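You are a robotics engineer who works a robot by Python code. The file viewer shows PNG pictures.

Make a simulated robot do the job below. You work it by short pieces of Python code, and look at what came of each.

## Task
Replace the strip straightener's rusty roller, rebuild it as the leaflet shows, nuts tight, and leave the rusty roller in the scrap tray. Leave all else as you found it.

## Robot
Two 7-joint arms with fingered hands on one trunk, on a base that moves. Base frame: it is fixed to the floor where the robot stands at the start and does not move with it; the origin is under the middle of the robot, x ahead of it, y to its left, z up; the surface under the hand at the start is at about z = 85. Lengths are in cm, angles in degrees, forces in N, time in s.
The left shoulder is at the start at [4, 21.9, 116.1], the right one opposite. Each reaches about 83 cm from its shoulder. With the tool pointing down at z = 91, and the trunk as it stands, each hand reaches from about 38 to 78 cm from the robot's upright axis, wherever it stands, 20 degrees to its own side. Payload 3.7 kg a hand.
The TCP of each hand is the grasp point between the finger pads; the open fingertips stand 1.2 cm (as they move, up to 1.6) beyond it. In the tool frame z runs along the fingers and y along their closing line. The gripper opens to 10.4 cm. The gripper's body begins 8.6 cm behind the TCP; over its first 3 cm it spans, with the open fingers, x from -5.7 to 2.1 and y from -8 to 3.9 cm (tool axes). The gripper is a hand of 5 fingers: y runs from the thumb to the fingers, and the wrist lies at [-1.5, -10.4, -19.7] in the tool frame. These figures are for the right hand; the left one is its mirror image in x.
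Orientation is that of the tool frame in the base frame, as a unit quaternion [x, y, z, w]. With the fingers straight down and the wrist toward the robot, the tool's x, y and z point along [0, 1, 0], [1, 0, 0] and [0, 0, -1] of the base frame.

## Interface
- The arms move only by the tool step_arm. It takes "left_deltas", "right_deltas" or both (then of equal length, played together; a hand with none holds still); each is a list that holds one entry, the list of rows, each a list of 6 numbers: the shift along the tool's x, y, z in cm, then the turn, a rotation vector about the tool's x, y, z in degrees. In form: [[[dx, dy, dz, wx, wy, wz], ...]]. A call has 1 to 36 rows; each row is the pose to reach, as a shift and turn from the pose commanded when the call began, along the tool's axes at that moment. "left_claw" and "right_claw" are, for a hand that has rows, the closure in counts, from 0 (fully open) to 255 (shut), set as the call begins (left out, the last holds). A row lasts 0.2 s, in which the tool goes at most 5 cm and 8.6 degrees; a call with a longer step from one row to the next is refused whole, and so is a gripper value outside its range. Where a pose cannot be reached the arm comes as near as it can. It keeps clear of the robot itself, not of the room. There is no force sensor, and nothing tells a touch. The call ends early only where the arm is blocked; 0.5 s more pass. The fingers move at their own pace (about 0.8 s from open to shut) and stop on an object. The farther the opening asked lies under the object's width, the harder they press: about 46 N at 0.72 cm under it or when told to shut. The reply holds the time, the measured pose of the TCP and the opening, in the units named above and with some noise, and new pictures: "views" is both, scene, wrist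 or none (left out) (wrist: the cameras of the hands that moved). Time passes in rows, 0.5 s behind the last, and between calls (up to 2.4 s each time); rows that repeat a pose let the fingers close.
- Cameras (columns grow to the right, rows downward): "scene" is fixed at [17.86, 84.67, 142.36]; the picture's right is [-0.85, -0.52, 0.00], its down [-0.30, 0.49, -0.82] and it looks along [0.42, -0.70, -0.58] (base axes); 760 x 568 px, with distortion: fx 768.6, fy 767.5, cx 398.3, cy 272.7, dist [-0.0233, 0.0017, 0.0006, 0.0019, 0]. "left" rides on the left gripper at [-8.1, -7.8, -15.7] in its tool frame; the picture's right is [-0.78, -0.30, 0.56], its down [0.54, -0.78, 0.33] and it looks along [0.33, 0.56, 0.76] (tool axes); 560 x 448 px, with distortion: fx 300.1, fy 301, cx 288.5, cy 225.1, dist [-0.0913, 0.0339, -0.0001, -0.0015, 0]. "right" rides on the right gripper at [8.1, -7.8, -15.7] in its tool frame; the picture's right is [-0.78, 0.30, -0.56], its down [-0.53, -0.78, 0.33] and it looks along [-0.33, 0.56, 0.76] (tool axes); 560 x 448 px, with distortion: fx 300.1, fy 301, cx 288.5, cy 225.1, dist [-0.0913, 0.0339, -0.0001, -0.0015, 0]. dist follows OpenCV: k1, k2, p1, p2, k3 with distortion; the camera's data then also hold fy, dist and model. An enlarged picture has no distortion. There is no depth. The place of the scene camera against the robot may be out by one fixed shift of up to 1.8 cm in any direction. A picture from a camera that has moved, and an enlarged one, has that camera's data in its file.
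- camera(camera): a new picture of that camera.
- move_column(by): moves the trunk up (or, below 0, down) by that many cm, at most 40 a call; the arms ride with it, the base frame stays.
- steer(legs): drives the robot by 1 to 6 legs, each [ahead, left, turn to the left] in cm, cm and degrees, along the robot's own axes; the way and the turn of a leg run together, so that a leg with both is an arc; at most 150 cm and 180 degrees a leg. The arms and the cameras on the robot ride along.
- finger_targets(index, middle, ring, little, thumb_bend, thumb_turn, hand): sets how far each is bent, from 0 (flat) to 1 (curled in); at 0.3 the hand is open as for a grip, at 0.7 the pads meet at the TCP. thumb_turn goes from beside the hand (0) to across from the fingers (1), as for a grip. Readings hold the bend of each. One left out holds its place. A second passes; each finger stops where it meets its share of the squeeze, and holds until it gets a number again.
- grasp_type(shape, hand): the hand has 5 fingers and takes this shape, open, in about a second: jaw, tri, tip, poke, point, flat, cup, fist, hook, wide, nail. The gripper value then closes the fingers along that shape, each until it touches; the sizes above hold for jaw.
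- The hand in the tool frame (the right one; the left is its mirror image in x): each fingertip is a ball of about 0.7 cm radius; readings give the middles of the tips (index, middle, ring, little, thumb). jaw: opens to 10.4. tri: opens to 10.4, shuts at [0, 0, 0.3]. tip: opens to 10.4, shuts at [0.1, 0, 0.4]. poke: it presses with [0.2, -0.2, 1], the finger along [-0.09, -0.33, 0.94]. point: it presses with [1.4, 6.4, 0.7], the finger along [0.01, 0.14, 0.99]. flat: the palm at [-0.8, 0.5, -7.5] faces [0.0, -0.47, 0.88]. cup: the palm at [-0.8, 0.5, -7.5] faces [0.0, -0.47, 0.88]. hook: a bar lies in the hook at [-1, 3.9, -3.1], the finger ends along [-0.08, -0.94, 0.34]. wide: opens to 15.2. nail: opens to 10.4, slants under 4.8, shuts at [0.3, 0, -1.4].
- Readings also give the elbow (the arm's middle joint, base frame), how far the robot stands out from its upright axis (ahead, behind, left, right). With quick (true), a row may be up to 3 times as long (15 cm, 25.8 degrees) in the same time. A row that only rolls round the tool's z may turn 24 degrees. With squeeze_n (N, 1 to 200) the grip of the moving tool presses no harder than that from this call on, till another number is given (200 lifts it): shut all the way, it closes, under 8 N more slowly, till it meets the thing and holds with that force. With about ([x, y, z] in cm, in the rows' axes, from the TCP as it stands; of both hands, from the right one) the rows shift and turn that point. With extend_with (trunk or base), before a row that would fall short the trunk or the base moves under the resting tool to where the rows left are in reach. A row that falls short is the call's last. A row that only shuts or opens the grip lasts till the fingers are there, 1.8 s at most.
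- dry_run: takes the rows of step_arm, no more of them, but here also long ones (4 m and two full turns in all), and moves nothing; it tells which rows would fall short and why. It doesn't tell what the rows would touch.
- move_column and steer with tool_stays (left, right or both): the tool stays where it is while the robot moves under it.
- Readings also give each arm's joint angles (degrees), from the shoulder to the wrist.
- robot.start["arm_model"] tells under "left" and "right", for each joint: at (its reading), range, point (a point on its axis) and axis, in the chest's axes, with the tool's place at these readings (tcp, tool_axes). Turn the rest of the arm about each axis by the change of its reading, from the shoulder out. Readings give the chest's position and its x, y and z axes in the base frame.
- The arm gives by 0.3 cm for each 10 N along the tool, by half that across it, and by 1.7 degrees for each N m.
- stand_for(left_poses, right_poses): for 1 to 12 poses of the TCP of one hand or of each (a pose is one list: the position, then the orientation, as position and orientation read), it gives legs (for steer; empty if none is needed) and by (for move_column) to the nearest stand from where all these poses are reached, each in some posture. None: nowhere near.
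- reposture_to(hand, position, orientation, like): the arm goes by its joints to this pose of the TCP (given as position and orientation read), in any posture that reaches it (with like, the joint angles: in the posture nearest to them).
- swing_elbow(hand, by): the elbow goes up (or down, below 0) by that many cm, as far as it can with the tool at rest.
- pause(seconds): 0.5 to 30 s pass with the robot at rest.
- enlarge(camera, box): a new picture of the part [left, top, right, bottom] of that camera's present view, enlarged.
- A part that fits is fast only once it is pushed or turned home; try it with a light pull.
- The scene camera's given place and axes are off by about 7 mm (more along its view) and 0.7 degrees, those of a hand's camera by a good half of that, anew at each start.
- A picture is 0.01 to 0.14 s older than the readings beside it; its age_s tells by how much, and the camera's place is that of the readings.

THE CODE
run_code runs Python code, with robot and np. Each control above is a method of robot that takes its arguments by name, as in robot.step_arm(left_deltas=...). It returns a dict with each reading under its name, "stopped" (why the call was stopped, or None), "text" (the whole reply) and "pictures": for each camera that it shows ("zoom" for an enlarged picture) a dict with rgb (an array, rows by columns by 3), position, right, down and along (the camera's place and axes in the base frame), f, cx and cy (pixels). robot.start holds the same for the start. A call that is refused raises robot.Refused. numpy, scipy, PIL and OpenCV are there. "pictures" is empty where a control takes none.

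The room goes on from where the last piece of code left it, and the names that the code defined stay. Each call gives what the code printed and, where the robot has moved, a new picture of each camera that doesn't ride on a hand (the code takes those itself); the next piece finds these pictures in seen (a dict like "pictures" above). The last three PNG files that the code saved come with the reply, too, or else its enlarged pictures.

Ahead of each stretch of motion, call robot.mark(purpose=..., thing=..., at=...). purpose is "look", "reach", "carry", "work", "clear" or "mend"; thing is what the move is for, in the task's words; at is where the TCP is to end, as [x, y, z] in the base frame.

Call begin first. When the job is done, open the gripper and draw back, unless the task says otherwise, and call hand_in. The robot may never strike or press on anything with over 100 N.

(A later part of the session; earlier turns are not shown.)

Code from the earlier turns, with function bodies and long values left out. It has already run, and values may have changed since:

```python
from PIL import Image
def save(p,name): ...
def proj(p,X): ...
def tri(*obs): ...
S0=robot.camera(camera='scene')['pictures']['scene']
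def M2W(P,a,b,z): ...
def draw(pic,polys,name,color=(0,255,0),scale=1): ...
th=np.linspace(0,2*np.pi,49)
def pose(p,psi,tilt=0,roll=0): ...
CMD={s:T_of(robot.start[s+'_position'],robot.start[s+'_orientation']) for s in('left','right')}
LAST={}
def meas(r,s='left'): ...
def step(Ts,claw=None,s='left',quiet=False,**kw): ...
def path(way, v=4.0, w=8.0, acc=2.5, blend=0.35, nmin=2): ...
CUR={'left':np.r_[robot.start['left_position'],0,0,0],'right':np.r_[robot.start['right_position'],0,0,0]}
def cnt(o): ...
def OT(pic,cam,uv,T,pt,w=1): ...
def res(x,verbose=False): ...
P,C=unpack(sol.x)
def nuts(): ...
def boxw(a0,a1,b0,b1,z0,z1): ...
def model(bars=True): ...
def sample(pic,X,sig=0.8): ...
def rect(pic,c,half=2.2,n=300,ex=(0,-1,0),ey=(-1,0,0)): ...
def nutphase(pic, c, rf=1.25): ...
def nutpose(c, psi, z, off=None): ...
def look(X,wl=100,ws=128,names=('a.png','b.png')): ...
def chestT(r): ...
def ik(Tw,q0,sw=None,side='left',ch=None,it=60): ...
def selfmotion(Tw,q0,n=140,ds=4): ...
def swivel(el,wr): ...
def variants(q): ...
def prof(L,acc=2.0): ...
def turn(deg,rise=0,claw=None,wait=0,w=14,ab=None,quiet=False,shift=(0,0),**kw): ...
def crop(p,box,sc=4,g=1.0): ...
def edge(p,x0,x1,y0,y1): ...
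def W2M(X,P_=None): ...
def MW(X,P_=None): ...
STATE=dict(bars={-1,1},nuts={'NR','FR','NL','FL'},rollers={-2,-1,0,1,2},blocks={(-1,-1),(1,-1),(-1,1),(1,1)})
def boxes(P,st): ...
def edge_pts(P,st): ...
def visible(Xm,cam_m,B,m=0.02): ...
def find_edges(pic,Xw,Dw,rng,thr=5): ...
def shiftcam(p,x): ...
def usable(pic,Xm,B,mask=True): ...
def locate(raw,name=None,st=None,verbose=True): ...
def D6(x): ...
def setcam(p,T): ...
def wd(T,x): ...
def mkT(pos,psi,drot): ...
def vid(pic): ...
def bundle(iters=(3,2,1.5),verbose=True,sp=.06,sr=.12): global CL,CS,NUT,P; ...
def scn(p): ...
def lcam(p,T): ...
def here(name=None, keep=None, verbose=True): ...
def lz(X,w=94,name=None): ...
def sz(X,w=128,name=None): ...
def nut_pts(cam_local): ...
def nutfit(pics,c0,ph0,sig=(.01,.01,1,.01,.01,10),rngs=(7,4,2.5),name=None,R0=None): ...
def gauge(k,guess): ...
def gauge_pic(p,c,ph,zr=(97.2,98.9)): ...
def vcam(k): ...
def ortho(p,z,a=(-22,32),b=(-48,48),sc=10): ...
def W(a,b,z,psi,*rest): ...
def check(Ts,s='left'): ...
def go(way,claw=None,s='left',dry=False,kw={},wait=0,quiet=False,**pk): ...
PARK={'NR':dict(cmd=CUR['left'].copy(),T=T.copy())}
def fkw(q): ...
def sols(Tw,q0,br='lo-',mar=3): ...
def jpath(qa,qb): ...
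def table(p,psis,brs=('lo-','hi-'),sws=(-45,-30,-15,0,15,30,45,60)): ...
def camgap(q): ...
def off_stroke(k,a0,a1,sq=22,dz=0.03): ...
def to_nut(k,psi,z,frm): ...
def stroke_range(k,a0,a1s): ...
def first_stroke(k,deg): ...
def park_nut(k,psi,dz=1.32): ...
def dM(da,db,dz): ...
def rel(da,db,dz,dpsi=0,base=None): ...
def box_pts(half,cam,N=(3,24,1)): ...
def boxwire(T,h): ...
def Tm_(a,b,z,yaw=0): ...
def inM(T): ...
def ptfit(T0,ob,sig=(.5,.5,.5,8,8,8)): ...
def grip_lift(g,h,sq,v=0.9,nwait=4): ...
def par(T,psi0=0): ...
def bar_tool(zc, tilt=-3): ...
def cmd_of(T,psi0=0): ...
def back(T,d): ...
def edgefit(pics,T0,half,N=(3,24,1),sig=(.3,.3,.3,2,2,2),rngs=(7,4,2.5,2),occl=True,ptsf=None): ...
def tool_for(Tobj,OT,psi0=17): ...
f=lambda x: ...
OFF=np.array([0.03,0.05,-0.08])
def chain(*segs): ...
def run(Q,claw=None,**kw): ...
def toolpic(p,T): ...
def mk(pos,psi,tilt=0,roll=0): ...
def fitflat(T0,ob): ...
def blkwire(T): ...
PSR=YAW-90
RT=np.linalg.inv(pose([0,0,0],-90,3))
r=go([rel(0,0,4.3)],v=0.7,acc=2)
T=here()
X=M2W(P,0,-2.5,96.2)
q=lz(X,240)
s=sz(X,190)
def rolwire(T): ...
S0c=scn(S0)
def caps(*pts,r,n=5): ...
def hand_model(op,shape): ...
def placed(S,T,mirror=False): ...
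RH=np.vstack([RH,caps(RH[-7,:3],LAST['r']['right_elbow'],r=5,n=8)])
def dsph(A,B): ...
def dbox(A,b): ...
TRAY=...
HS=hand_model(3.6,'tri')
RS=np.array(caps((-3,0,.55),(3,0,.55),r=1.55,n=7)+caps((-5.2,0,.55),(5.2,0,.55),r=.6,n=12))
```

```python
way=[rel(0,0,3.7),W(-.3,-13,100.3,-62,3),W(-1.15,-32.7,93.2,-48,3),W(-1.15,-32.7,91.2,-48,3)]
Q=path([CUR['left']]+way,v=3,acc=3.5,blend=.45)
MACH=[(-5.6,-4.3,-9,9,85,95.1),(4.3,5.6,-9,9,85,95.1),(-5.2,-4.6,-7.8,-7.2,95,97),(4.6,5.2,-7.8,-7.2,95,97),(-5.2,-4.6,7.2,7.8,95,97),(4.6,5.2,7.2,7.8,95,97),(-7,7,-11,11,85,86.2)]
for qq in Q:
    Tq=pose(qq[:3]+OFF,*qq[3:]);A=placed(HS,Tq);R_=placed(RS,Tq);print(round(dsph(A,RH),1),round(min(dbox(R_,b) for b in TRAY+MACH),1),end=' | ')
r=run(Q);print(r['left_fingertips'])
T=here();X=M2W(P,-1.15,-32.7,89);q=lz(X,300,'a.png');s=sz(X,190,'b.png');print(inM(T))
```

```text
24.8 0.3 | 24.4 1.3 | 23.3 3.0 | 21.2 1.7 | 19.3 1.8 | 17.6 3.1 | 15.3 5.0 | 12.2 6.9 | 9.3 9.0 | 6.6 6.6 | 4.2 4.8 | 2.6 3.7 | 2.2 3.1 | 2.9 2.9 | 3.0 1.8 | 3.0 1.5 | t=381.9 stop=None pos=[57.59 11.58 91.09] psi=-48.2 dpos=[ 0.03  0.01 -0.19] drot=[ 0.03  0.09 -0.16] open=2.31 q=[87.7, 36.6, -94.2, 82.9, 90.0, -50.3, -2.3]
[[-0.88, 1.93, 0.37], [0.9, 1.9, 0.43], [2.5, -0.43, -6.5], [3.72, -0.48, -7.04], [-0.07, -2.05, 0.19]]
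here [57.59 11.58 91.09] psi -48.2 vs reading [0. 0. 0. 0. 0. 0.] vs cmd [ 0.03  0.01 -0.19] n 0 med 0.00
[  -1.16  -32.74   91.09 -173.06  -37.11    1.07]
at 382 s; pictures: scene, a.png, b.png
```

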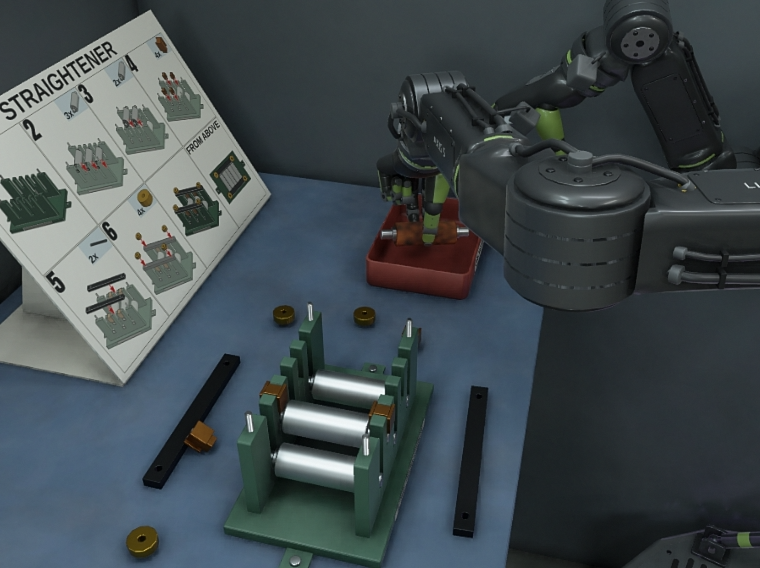

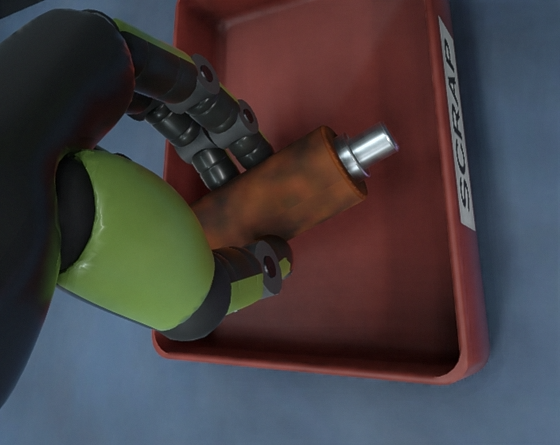

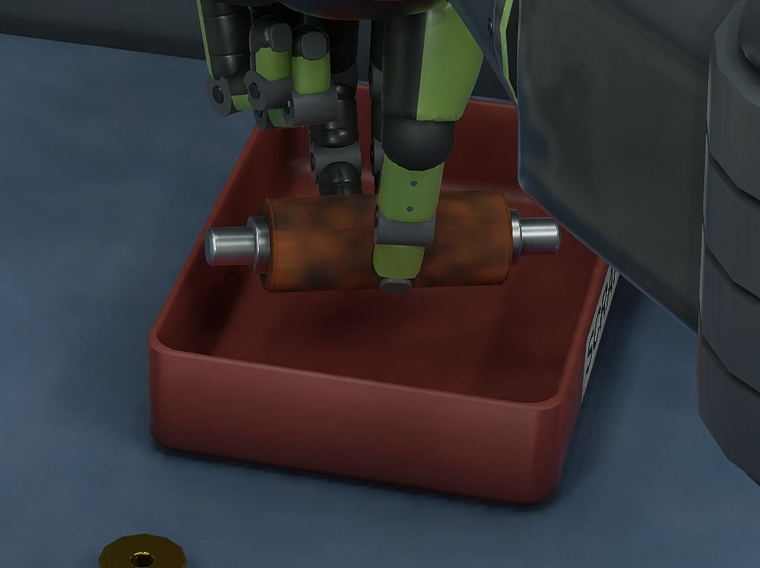

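```python
ob=[(q,(388,138),(-5.58,0,0)),(s,(559,235),(-5.58,0,0)),(s,(207,246),(5.58,0,0))]
Tr2,rs=ptfit(T@RT,ob,sig=(.3,.3,.4,.01,4,4));E_=W2M(np.array([[-5.58,0,0],[5.58,0,0]])@Tr2[:3,:3].T+Tr2[:3,3]);print(E_,rs.round(1).tolist(),(np.linalg.inv(T)@Tr2).round(2))
assert E_[0,0]>-6.9 and E_[1,0]<4.3 and E_[1,1]<-29.5
dz=(85.35+1.52)-Tr2[2,3]
r=go([rel(0,0,dz)],v=1.3,acc=2.5);print(r['left_fingertips'])
robot.mark(purpose='clear',thing='rusty roller',at=list(M2W(P,-1.15,-32.7,93)))
r=step([CMD['left']],claw=cnt(3.7))
T=here();q=lz(X,300,'a.png');s=sz(X,190,'b.png')
# the spare roller, from earlier views
for nm,k_,uv in(('0','0',None),):
    pass
Image.fromarray(np.hstack([ortho(vcam(k_),88.0,a=(-14,6),b=(14,34),sc=20) for k_ in('0','5','6')])).save('c.png')
```

```text
[[ -6.35 -34.78  90.42]
 [  3.97 -30.55  90.87]] [[2.0, 0.0], [-1.7, -0.9], [-0.0, 0.0]] [[ 1.    0.04 -0.04  0.  ]
 [ 0.03 -1.   -0.09 -0.05]
 [-0.04  0.09 -1.    0.45]
 [ 0.    0.    0.    1.  ]]
t=383.3 stop=None pos=[57.62 11.59 87.48] psi=-48.2 dpos=[ 0.06  0.02 -0.02] drot=[-0.01  0.2  -0.16] open=2.31 q=[83.7, 35.9, -94.7, 81.5, 87.7, -46.9, -2.9]
[[-0.88, 1.93, 0.37], [0.92, 1.82, 0.31], [2.5, -0.43, -6.5], [3.72, -0.48, -7.04], [-0.07, -2.05, 0.19]]
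t=384.6 stop=None pos=[57.59 11.6  87.46] psi=-48.2 dpos=[ 0.03  0.03 -0.04] drot=[ 0.03  0.09 -0.16] open=3.89 q=[83.7, 35.9, -94.7, 81.4, 87.7, -46.9, -3.0]
here [57.59 11.6  87.46] psi -48.2 vs reading [0. 0. 0. 0. 0. 0.] vs cmd [ 0.03  0.03 -0.04] n 0 med 0.00
at 385 s; pictures: scene, a.png, b.png, c.png
```

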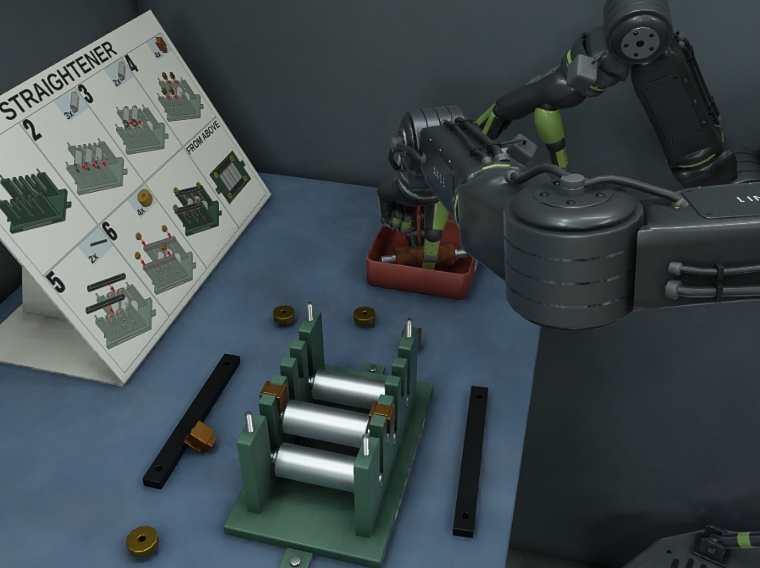

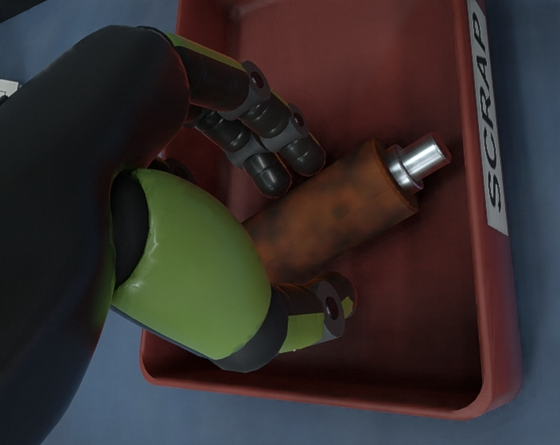

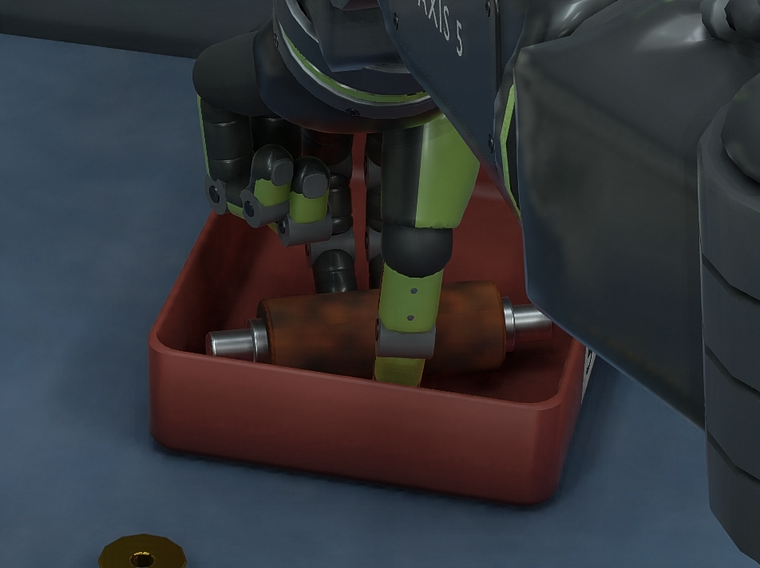

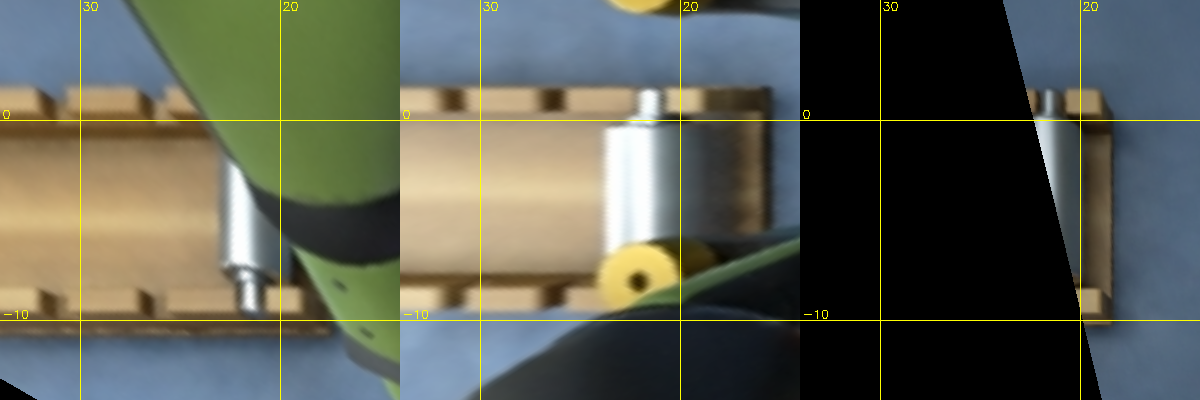

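```python
ims=[]
for k_ in('0','5','6','9'):
    p=vcam(k_);uv=proj(p,M2W(P,-4,21.5,88))[0];l,t=int(np.clip(uv[0]-55,0,450)),int(np.clip(uv[1]-55,0,338))
    im=draw(p,rolwire(Tm_(-4.03,21.5,88.0)),'a.png',scale=3);ims.append(im[3*t:3*t+330,3*l:3*l+330]);print(l,t)
Image.fromarray(np.hstack(ims)).save('a.png')
qn=np.array(LAST['r']['left_joint angles']);CH=chestT(LAST['r'])
for psi,tl in[(PSR,3),(PSR,12),(PSR,20),(PSR,28),(PSR+180,0),(PSR+180,10)]:
    S_=sols(pose(M2W(P,-4,21.5,88.1),psi,tl),qn)
    print(round(psi),tl,[(round(sw),round(camgap(v),1),round(v[5])) for sw,v in S_[::max(1,len(S_)//6)]],end=' ')
    go([rel(0,0,5),W(-1,-20,100,-48,3),W(-3,12,101,-45 if psi<0 else 60,3),W(-4,21.5,97,psi,tl),W(-4,21.5,88.1,psi,tl)],dry=True)
```

```text
192 297
181 88
307 338
137 320
-72 3 [(-176, np.float64(8.0), -110), (-44, np.float64(4.5), -109), (-25, np.float64(4.8), -104), (-8, np.float64(5.3), -100), (8, np.float64(5.8), -97), (41, np.float64(6.9), -92), (166, np.float64(8.3), -106)] 21 every row is in reach
-72 12 [(-176, np.float64(8.7), -109), (-28, np.float64(4.0), -100), (3, np.float64(5.7), -89), (17, np.float64(6.6), -84), (31, np.float64(7.3), -81), (126, np.float64(9.5), -88), (175, np.float64(9.0), -105)] 21 every row is in reach
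-72 20 [(-177, np.float64(9.3), -103), (-34, np.float64(3.3), -101), (-3, np.float64(5.4), -87), (11, np.float64(6.5), -81), (23, np.float64(7.3), -76), (128, np.float64(10.0), -79), (178, np.float64(9.4), -101)] 21 every row is in reach
-72 28 [(-177, np.float64(9.6), -97), (-46, np.float64(2.2), -106), (-10, np.float64(4.9), -89), (8, np.float64(6.4), -80), (17, np.float64(7.1), -76), (113, np.float64(10.3), -64), (160, np.float64(10.1), -85)] 22 every row is in reach
108 0 [(-176, np.float64(10.7), -55), (-116, np.float64(10.7), -95), (-28, np.float64(10.7), -108), (3, np.float64(10.7), -96), (14, np.float64(10.7), -89), (115, np.float64(10.7), -26), (172, np.float64(10.7), -47)] 29 every row is in reach
108 10 [(-179, np.float64(10.7), -63), (-118, np.float64(10.7), -101), (-26, np.float64(10.7), -104), (3, np.float64(10.7), -90), (12, np.float64(10.7), -85), (128, np.float64(10.7), -32), (177, np.float64(10.7), -60)] 29 every row is in reach
at 385 s; pictures: scene, a.png
```

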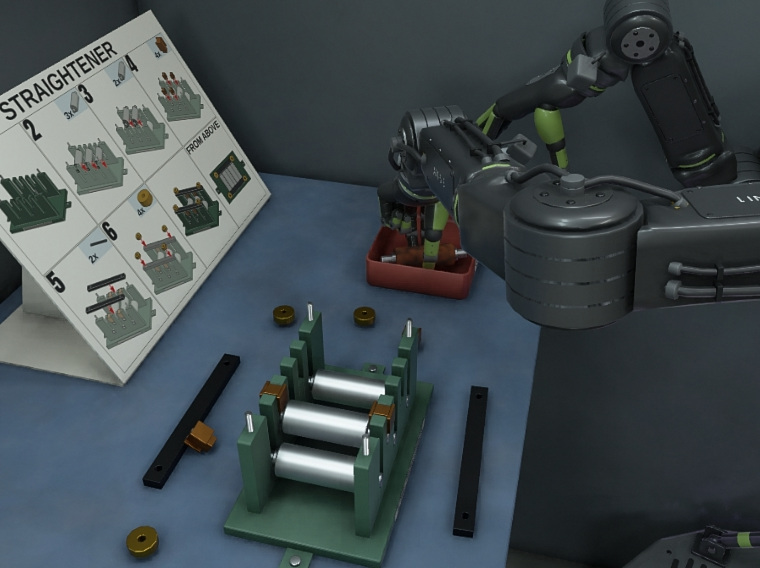

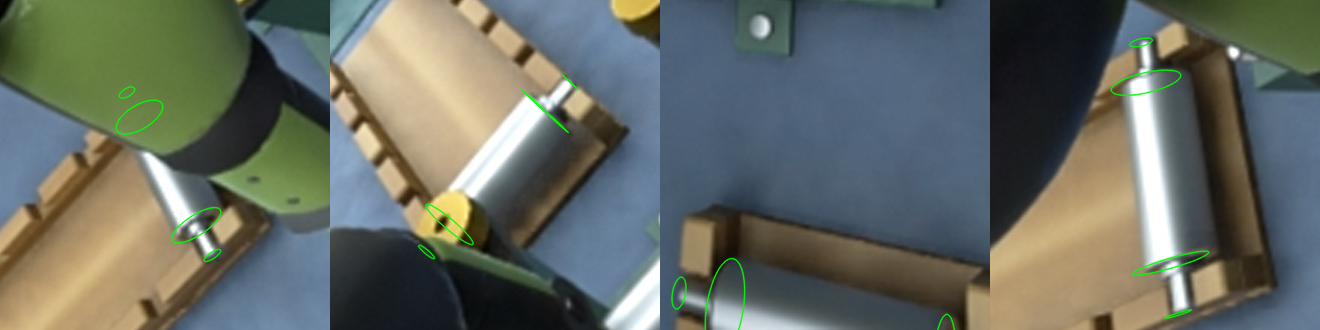

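```python
ob=[(vcam('0'),(262.33,381.67),(-5.58,0,0)),(vcam('5'),(260,115.3),(5.58,0,0)),(vcam('6'),(313.67,435.67),(5.58,0,0)),(vcam('9'),(188,333.67),(5.58,0,0)),(vcam('9'),(200.67,424.33),(-5.58,0,0))]
Ts,rs=ptfit(Tm_(-4.03,21.5,88.0),ob,sig=(1,1,1,.3,.3,1));print(inM(Ts),rs.round(1).tolist())
Ts=Tm_(*inM(Ts)[:3])
RT2=np.linalg.inv(pose([0,0,0],-90,12));RT2[:3,3]=[0,0,-0.05]
gS=tool_for(Ts,RT2,PSR);Tgs=Ts@np.linalg.inv(RT2);hS=cmd_of(back(Tgs,3.6),PSR);h2=cmd_of(back(Tgs,12.5),PSR)
robot.mark(purpose='reach',thing='spare roller',at=list(Tgs[:3,3]))
Q=path([CUR['left'],rel(0,0,5.0),W(-1,-17,101,-52,3),W(-3,8,101,-62,8),h2,hS],v=4.5,acc=3.5,blend=.45)
for qq in Q:
    A=placed(HS,pose(qq[:3]+OFF,*qq[3:]));print(round(dsph(A,RH),1),round(min(dbox(A,b) for b in TRAY+MACH),1),end=' | ')
r=run(Q,claw=cnt(4.0));print(camgap(r['left_joint angles']))
T=here(keep=None);X=Ts[:3,3];q=lz(X,260);draw(q,rolwire(Ts),'a.png');save(LAST['full'],'b.png')
```

```text
[-4.06 21.53 87.86  0.   -0.01  0.24] [[0.6, 0.2], [0.9, 0.1], [-0.1, -0.2], [-0.6, 0.3], [-0.4, 0.1]]
3.6 1.3 | 3.2 1.9 | 2.9 3.1 | 2.2 5.0 | 4.1 6.6 | 7.4 9.4 | 11.4 6.8 | 15.5 4.2 | 18.7 3.9 | 21.5 3.4 | 24.6 4.7 | 27.9 3.5 | 31.4 2.6 | 35.0 2.9 | 38.7 5.1 | 41.5 5.3 | 42.9 4.7 | 43.8 5.1 | 44.1 5.2 | t=388.9 stop=None pos=[38.6  61.68 91.43] psi=-72.3 dpos=[0.02 0.01 0.02] drot=[-0.18  0.19  0.09] open=4.02 q=[84.5, 77.1, -88.4, 49.7, 116.1, -90.8, -100.4]
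5.075379554078315
here [38.59 61.66 91.42] psi -72.3 vs reading [-0.01 -0.02 -0.01  0.05 -0.   -0.01] vs cmd [ 0.   -0.01  0.01] n 142 med 0.26
at 389 s; pictures: scene, a.png, b.png
```

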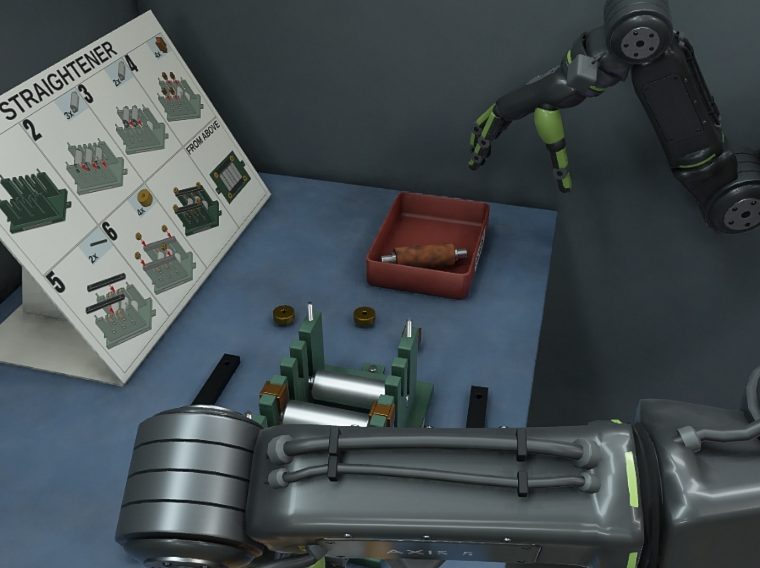

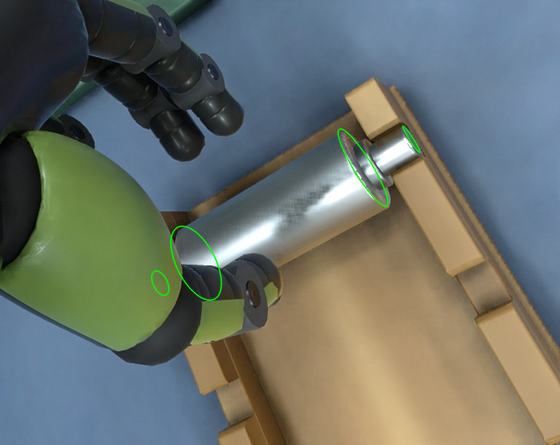

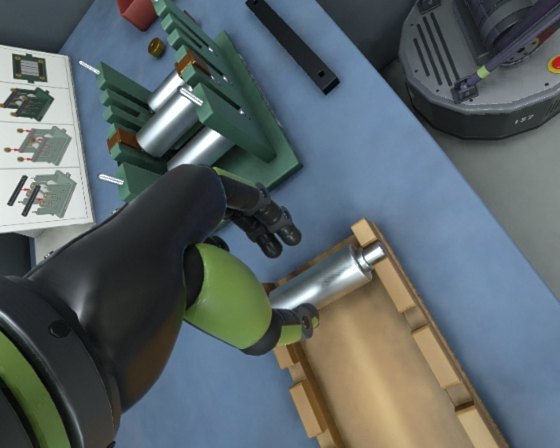

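```python
err=T[:3,3]-CMD['left'][:3,3];g=par(Tgs,PSR);g[:3]=np.array(g[:3])-err+[0,0,.03]
r=go([g],v=1.2,acc=2)
robot.mark(purpose='carry',thing='new roller',at=list(M2W(P,0,-2.5,92.2)))
r=step([CMD['left']],claw=cnt(2.0),squeeze_n=25);print(r['left_fingertips'],r['left_bend'])
T=here();q=lz(X,260);draw(q,rolwire(Ts),'a.png');print((np.linalg.inv(T)@Ts).round(2))
```

```text
t=390.3 stop=None pos=[38.36 62.5  87.68] psi=-72.3 dpos=[-0.02  0.06 -0.16] drot=[-0.18  0.19  0.09] open=4.02 q=[78.6, 75.2, -88.6, 45.1, 119.0, -87.3, -105.2]
t=391.6 stop=None pos=[38.43 62.41 87.68] psi=-72.3 dpos=[ 0.05 -0.03 -0.16] drot=[-0.18  0.19  0.09] open=2.28 q=[78.6, 75.2, -88.6, 45.2, 119.0, -87.3, -105.2]
[[-0.88, 1.87, 0.45], [0.86, 1.91, 0.38], [2.45, -0.68, -6.11], [3.64, -0.82, -6.69], [0.02, -2.0, 0.29]] [0.6, 0.61, 0.99, 1.0, 0.61, 1.0]
here [38.42 62.42 87.75] psi -72.4 vs reading [-0.01  0.01  0.07 -0.03 -0.05 -0.04] vs cmd [ 0.03 -0.02 -0.09] n 123 med 0.25
[[ 1.    0.   -0.   -0.02]
 [ 0.   -0.98 -0.21 -0.03]
 [-0.    0.21 -0.98 -0.11]
 [ 0.    0.    0.    1.  ]]
at 392 s; pictures: scene, a.png
```

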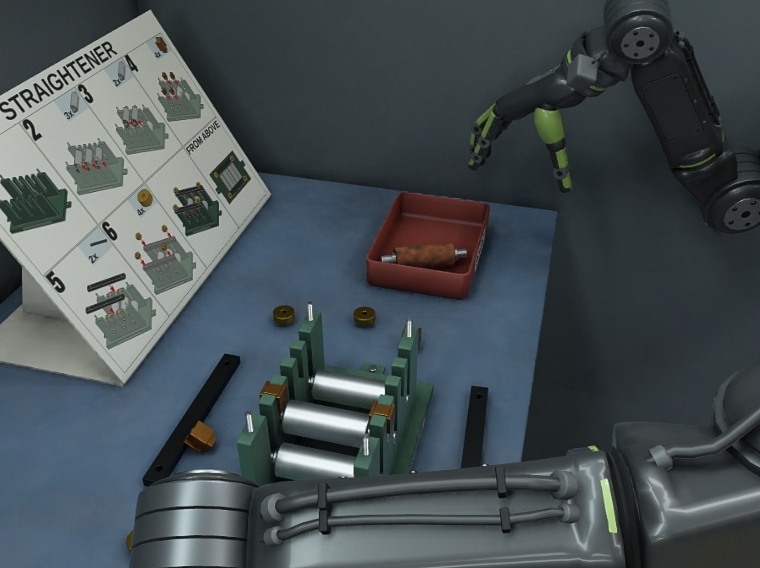

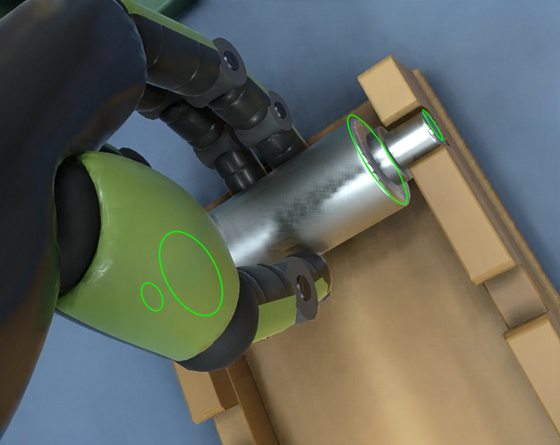

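```python
RT[:3,3]=[0,0,0.1]
gR=tool_for(Tm_(0,-2.5,96.7),RT,PSR)
r=go([rel(0,0,2.0)],v=0.8,acc=2);print(r['left_fingertips']);assert 2.1<r['left_opening']<2.5
top=list(gR);top[2]=100.6
up=rel(0.4,-1.5,10.9);up[4]=9
Q=path([CUR['left'],up,top,gR],v=2.8,acc=4,blend=.4)
RS=np.array(caps((-3,0,.3),(3,0,.3),r=1.55,n=7)+caps((-5.2,0,.3),(5.2,0,.3),r=.6,n=12))
print([float(round(min(dbox(placed(RS,pose(qq[:3]+OFF,*qq[3:])),b) for b in MACH),1)) for qq in Q])
r=run(Q);print(r['left_fingertips'])
T=here();X=M2W(P,0,-2.5,96.2);q=lz(X,240);s=sz(X,170);print(inM(T@RT))
draw(q,rolwire(T@RT),'a.png');draw(s,rolwire(T@RT),'b.png');
```

```text
t=393.1 stop=None pos=[38.37 62.41 89.86] psi=-72.3 dpos=[-0.01 -0.03  0.02] drot=[-0.18  0.19  0.09] open=2.22 q=[81.2, 76.2, -87.4, 46.7, 116.9, -89.8, -103.2]
[[-0.91, 2.02, 0.45], [0.83, 1.99, 0.43], [2.58, -0.44, -6.51], [3.68, -0.66, -7.04], [0.02, -2.0, 0.29]]
[9.6, 9.9, 10.5, 10.3, 10.1, 9.1, 7.2, 4.9, 2.8, 1.7, 2.3, 3.6, 3.7, 3.1, 1.5, 0.6, 0.4]
t=397.0 stop=None pos=[49.5  40.74 96.8 ] psi=-72.4 dpos=[-0.01  0.05 -0.08] drot=[ 0.11  0.13 -0.02] open=2.31 q=[90.6, 66.4, -87.2, 71.3, 120.4, -80.3, -69.4]
[[-0.83, 2.01, 0.39], [0.85, 1.99, 0.39], [2.58, -0.44, -6.51], [3.68, -0.66, -7.04], [0.01, -2.03, 0.26]]
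here [49.56 40.69 96.79] psi -72.4 vs reading [ 0.06 -0.05 -0.01 -0.01  0.08  0.  ] vs cmd [ 0.05 -0.   -0.09] n 154 med 0.42
[ 0.   -2.55 96.69  0.16  0.17 -0.02]
at 397 s; pictures: scene, a.png, b.png
```

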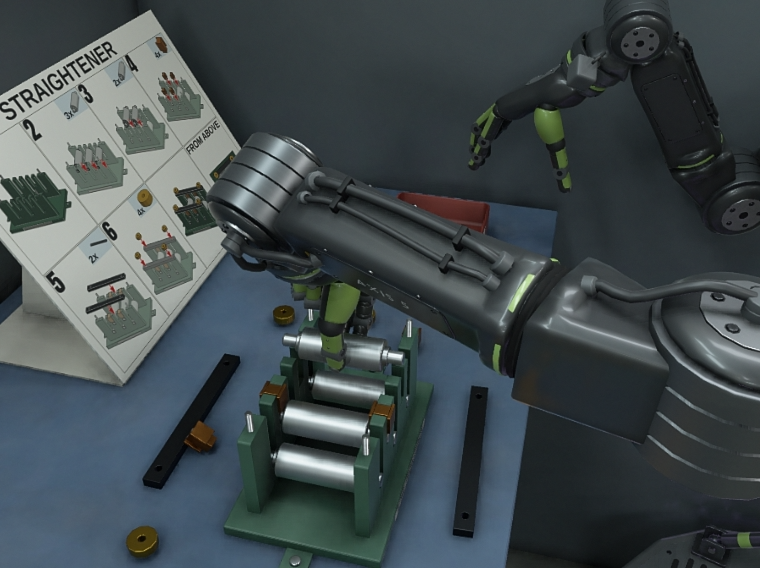

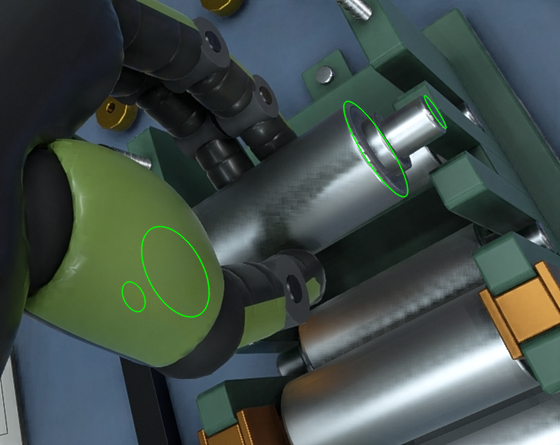

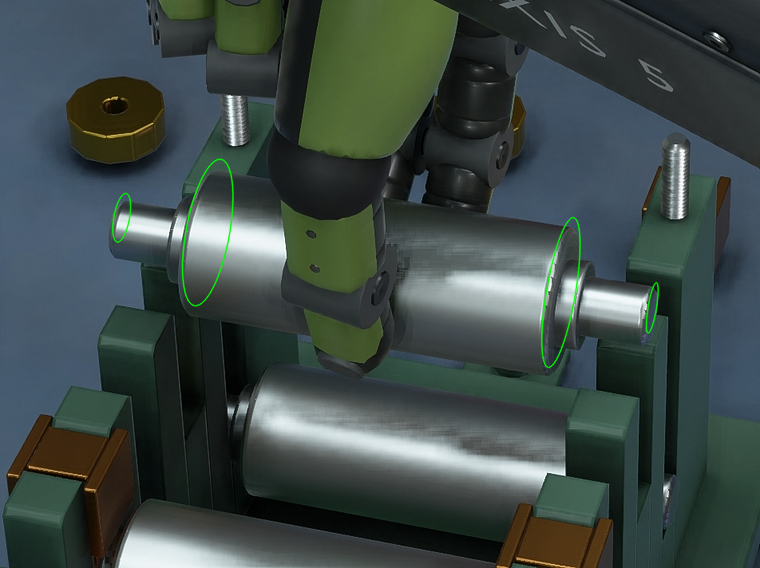

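```python
def rol_pts(cl):
    X=[];D=[]
    d=np.hypot(cl[1],cl[2]);a0=np.arctan2(cl[2],cl[1])
    for r_,xs in((1.5,[-3.3,-3,-2.7,-2.4,-2.1,2.4,2.7,3,3.3]),(RP,[-5.3,-5.1,-4.9,-4.7,4.7,4.9,5.1,5.3])):
        for sg in(-1,1):
            a=a0+sg*np.arccos(r_/d)
            for x_ in xs: X.append([x_,r_*np.cos(a),r_*np.sin(a)]);D.append([1,0,0])
    for x_,r_ in((5.56,RP-.06),(4.2,.86)):
        for se in(-1,1):
            facing=se*cl[0]>x_
            if facing and x_<5: continue
            angs=np.linspace(-.7,.7,5) if x_>5 else np.array([-1.25,-1.1,1.1,1.25])
            for t in angs:
                a=a0+t+(np.pi if facing else 0);X.append([se*x_,r_*np.cos(a),r_*np.sin(a)]);D.append([0,-np.sin(a),np.cos(a)])
    return np.array(X),np.array(D,float)
RP=.58
s1_=sz(M2W(P,4.6,-2.5,96),90);s2_=sz(M2W(P,-4.6,-2.5,96),90);q1_=lz(M2W(P,-3.8,-2.5,96.3),130)
T0=T@RT;T0[2,3]-=.15
Tr3,ql=edgefit([s,q],T0,None,sig=(.2,.2,.3,2,2,2),rngs=(12,7,4,2.5),ptsf=rol_pts,occl=False);print(inM(Tr3),ql)
Tr3,ql=edgefit([s1_,s2_,q1_,s,q],Tr3,None,sig=(.2,.2,.3,2,2,2),rngs=(5,3,2.5),ptsf=rol_pts,occl=False);print(inM(Tr3),ql)
def rolwire(T):
    return [np.c_[a_+0*th,r_*np.cos(th),r_*np.sin(th)]@T[:3,:3].T+T[:3,3] for a_,r_ in((3.7,1.5),(-3.7,1.5),(5.5,RP),(-5.5,RP),(4.2,.88),(-4.2,.88))]
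def slotwire(k=-1):
    L=[]
    for s_ in(-1,1):
        for b0,b1 in((k*P['p']+P['sw'],(k+1)*P['p']-P['sw']),((k-1)*P['p']+P['sw'],k*P['p']-P['sw'])):
            L+=[(w_,(255,255,0)) for w_ in boxw(s_*P['A']-P['pt'],s_*P['A']+P['pt'],b0,b1,93,P['zp'])[1:]]
    return L
for p_,nm in((s1_,'a.png'),(s2_,'b.png'),(q1_,'c.png')): draw(p_,rolwire(Tr3)+slotwire(),nm)
print(W2M(np.array([[-4.9,0,0],[4.9,0,0]])@Tr3[:3,:3].T+Tr3[:3,3]))
```

```text
[ 0.02 -2.63 96.34  0.16  0.73 -0.07] (64, 0.7)
[ 0.02 -2.63 96.34  0.16  0.84 -0.14] (131, 0.58)
[[-4.88 -2.62 96.41]
 [ 4.91 -2.64 96.27]]
at 397 s; pictures: a.png, b.png, c.png
```

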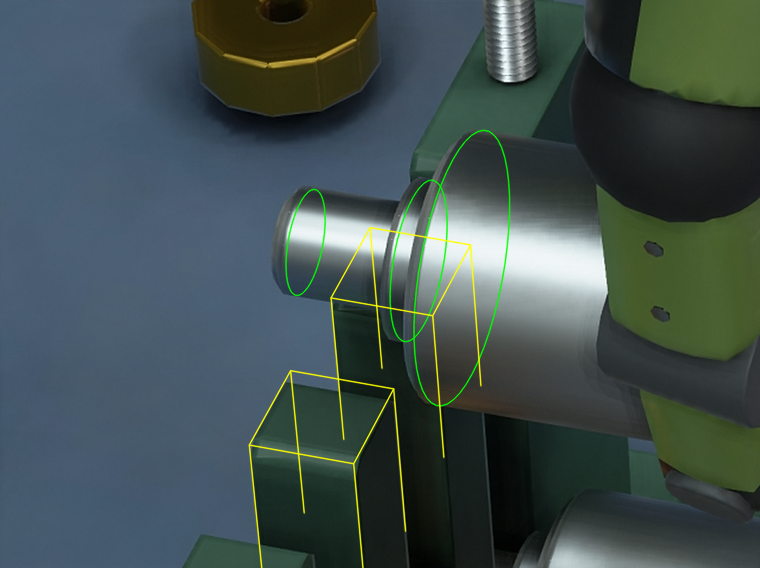

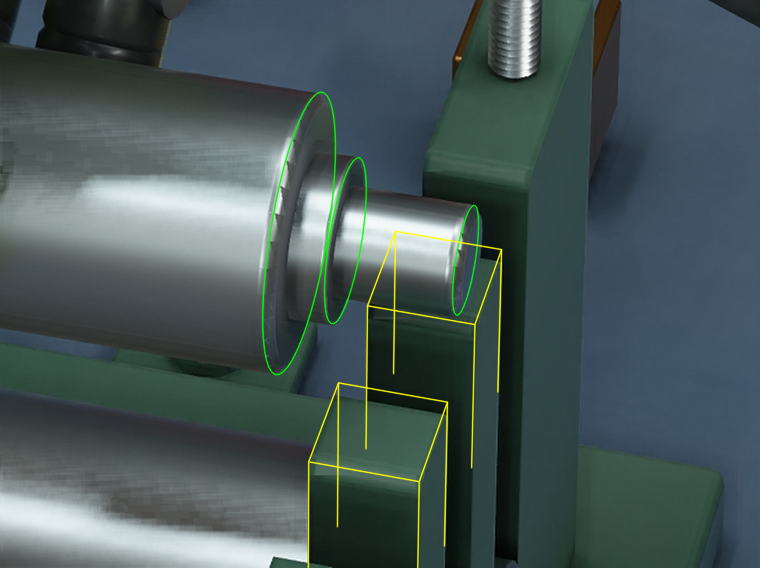

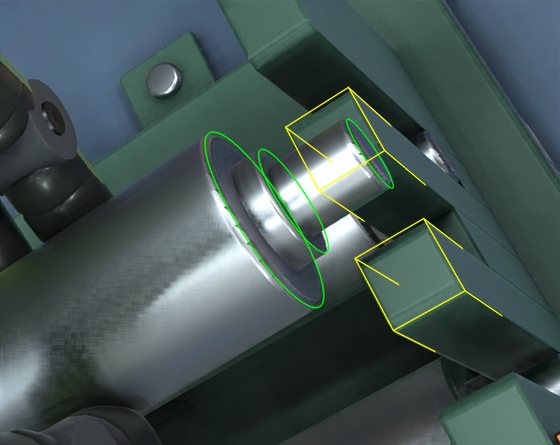

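```python
RTn=np.linalg.inv(T)@Tr3
robot.mark(purpose='work',thing='new roller',at=list(M2W(P,0,-2.5,92.4)))
r=go([rel(-0.07,0.13,-0.25,0.1),rel(-0.07,0.13,-2.0,0.1)],v=0.45,acc=1.5,blend=.3);print(r['left_fingertips'])
T=here();X=M2W(P,0,-2.5,94.3);q=lz(X,240);s=sz(X,170);T0=T@RTn;print(inM(T0))
Tr4,ql=edgefit([s,q],T0,None,sig=(.2,.2,.3,2,2,2),rngs=(12,7,4,2.5),ptsf=rol_pts);print(inM(Tr4),ql)
draw(q,rolwire(T0),'a.png');draw(s,rolwire(T0),'b.png');
```

```text
t=398.8 stop=None pos=[49.31 40.8  94.87] psi=-72.4 dpos=[-0.09  0.   -0.01] drot=[ 0.22  0.15 -0.12] open=2.3 q=[88.1, 66.7, -87.3, 71.5, 120.5, -78.3, -70.7]
[[-1.0, 1.84, 0.32], [0.88, 1.91, 0.4], [2.58, -0.44, -6.51], [3.68, -0.66, -7.04], [0.06, -1.93, 0.27]]
here [49.47 40.75 94.85] psi -72.3 vs reading [ 0.16 -0.05 -0.02  0.01  0.01  0.11] vs cmd [ 0.06 -0.05 -0.03] n 152 med 0.37
[-0.06 -2.55 94.4   0.27  0.75 -0.03]
[-0.24 -2.39 94.69  0.25  1.32  0.94] (51, 0.75)
at 399 s; pictures: scene, a.png, b.png
```

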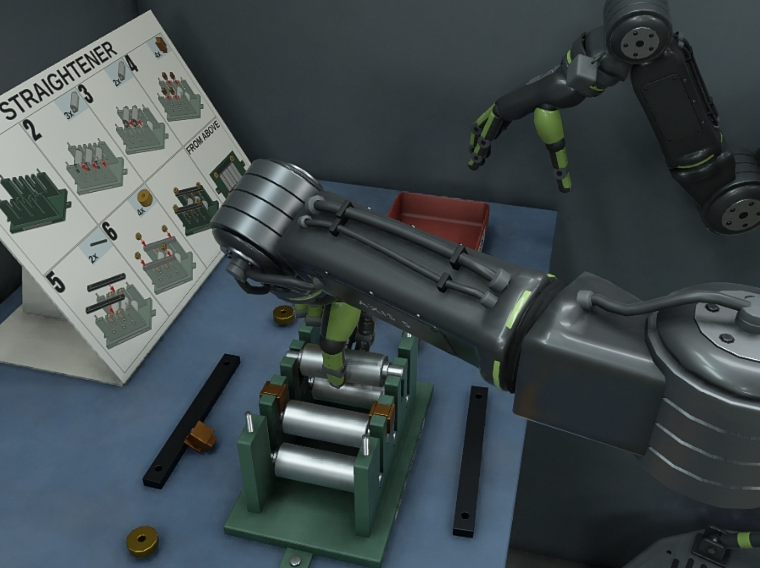

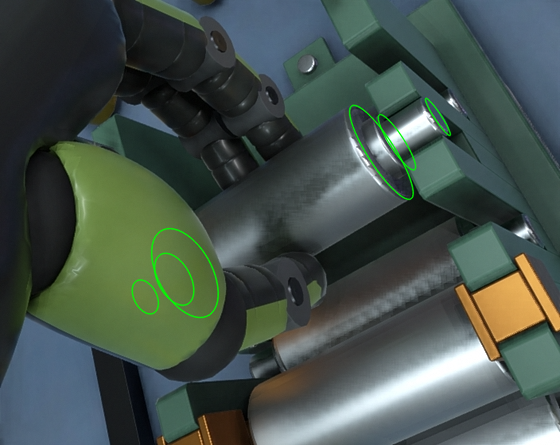

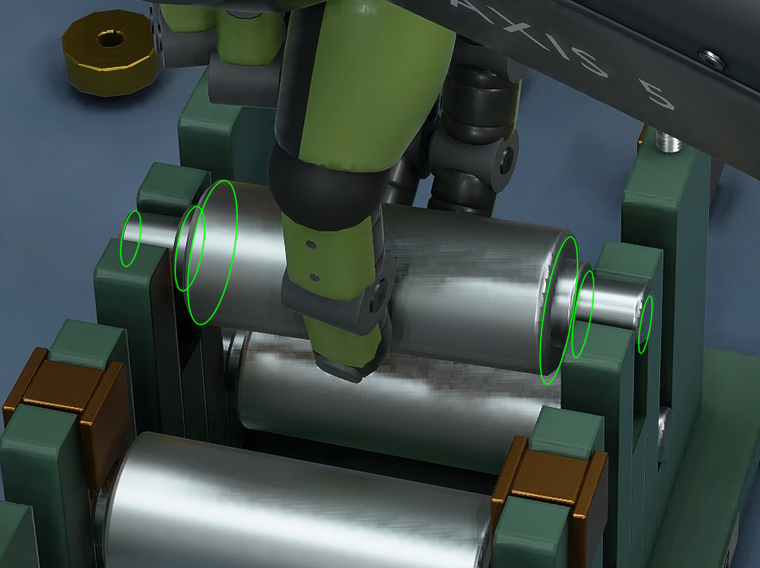

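```python
r=go([rel(0.05,0.03,-2.6)],v=0.6,acc=2);print(r['left_fingertips'])
robot.mark(purpose='clear',thing='new roller',at=list(M2W(P,0,-2.5,99)))
r=step([CMD['left']],claw=cnt(3.55))
T=here();STATE['rollers'].add(-1);X=M2W(P,0,-2.5,92);q=lz(X,240);s=sz(X,170);T0=Tm_(0,-P['p'],P['zu'])
draw(q,rolwire(T0),'a.png');draw(s,rolwire(T0),'b.png');print(inM(T)[:3])
```

```text
t=400.3 stop=None pos=[49.53 40.84 92.3 ] psi=-72.3 dpos=[ 0.09 -0.    0.02] drot=[ 0.35  0.05 -0.01] open=2.29 q=[84.7, 66.3, -87.2, 70.7, 120.7, -75.7, -73.0]
[[-0.95, 1.97, 0.46], [0.92, 2.0, 0.41], [2.58, -0.44, -6.51], [3.68, -0.66, -7.04], [-0.01, -1.85, 0.3]]
t=401.6 stop=None pos=[49.4  40.96 92.23] psi=-72.3 dpos=[-0.04  0.12 -0.05] drot=[ 0.35  0.05 -0.01] open=3.63 q=[84.6, 66.3, -87.2, 70.6, 120.7, -75.6, -73.1]
here [49.52 40.88 92.19] psi -72.3 vs reading [ 0.12 -0.08 -0.04 -0.03  0.05 -0.01] vs cmd [ 0.08  0.04 -0.09] n 138 med 0.33
[ 0.02 -2.37 92.19]
at 402 s; pictures: scene, a.png, b.png
```

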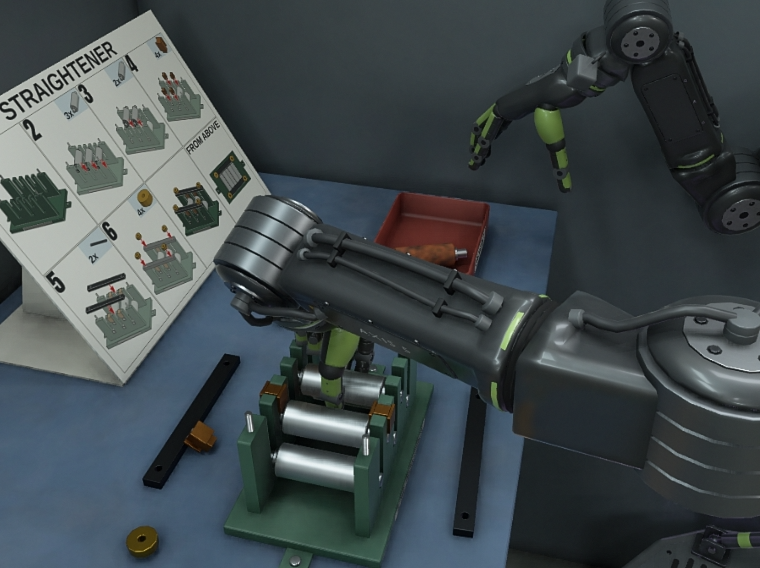

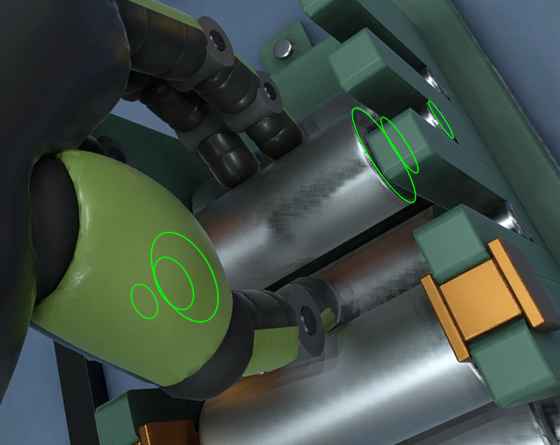

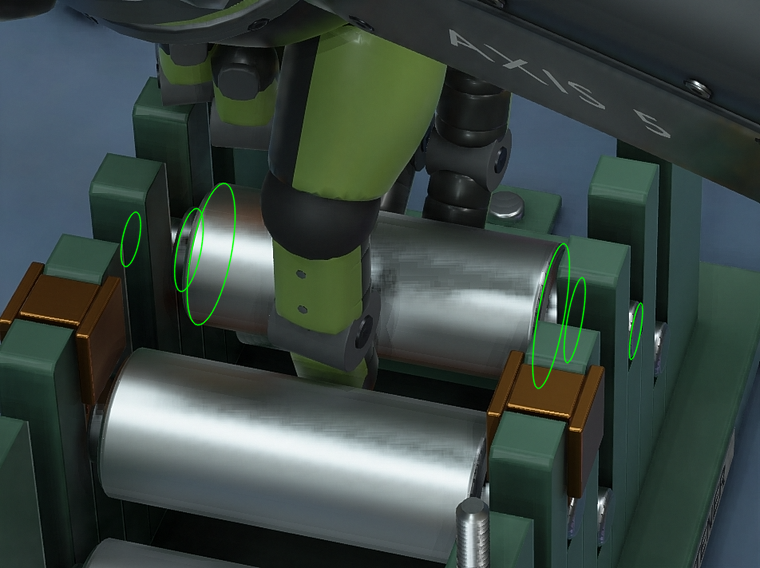

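```python
pk=PARK['blkN']['cmd']
robot.mark(purpose='reach',thing='near block',at=list(pk[:3]))
Q=path([CUR['left'],rel(0,-0.12,1.5),rel(0,-0.12,8),rel(0,1,12,-8,base=pk),rel(0,0,5,base=pk)],v=3.5,acc=3.5,blend=.45)
print([float(round(min(dbox(placed(HS,pose(qq[:3]+OFF,*qq[3:])),b) for b in MACH),1)) for qq in Q],[float(round(dsph(placed(HS,pose(qq[:3]+OFF,*qq[3:])),RH),1)) for qq in Q])
r=run(Q)
r=robot.grasp_type(shape='tip',hand='left');LAST['r']=r
T=here();X=M2W(P,-3.14,-17.25,86.5);q=lz(X,110);TkN=Tm_(-3.14,-17.25,85.05+2.46);draw(q,blkwire(TkN),'a.png');s=sz(X,80);draw(s,blkwire(TkN),'b.png')
sR=sz(M2W(P,0,-2.5,92),190,'c.png')
```

```text
[1.0, 2.2, 2.7, 3.9, 3.8, 3.7, 3.7, 2.8, 2.2, 2.1, 2.8, 4.1, 5.4, 6.5, 6.1, 5.1, 4.4, 4.2] [26.5, 25.8, 24.9, 23.7, 22.6, 21.8, 20.2, 17.4, 14.7, 11.9, 9.2, 6.7, 4.3, 2.4, 1.6, 2.5, 3.4, 3.8]
t=405.8 stop=None pos=[51.13 25.66 92.18] psi=17.6 dpos=[-0.02 -0.01 -0.15] drot=[-0.05  0.32 -0.05] open=3.42 q=[92.3, 56.2, -99.5, 113.7, 51.3, -75.2, 82.3]
here [51.1  25.53 92.27] psi 17.6 vs reading [ 0.06 -0.01 -0.   -0.    0.02 -0.01] vs cmd [-0.05 -0.14 -0.06] n 60 med 0.40
at 408 s; pictures: scene, a.png, b.png, c.png
```

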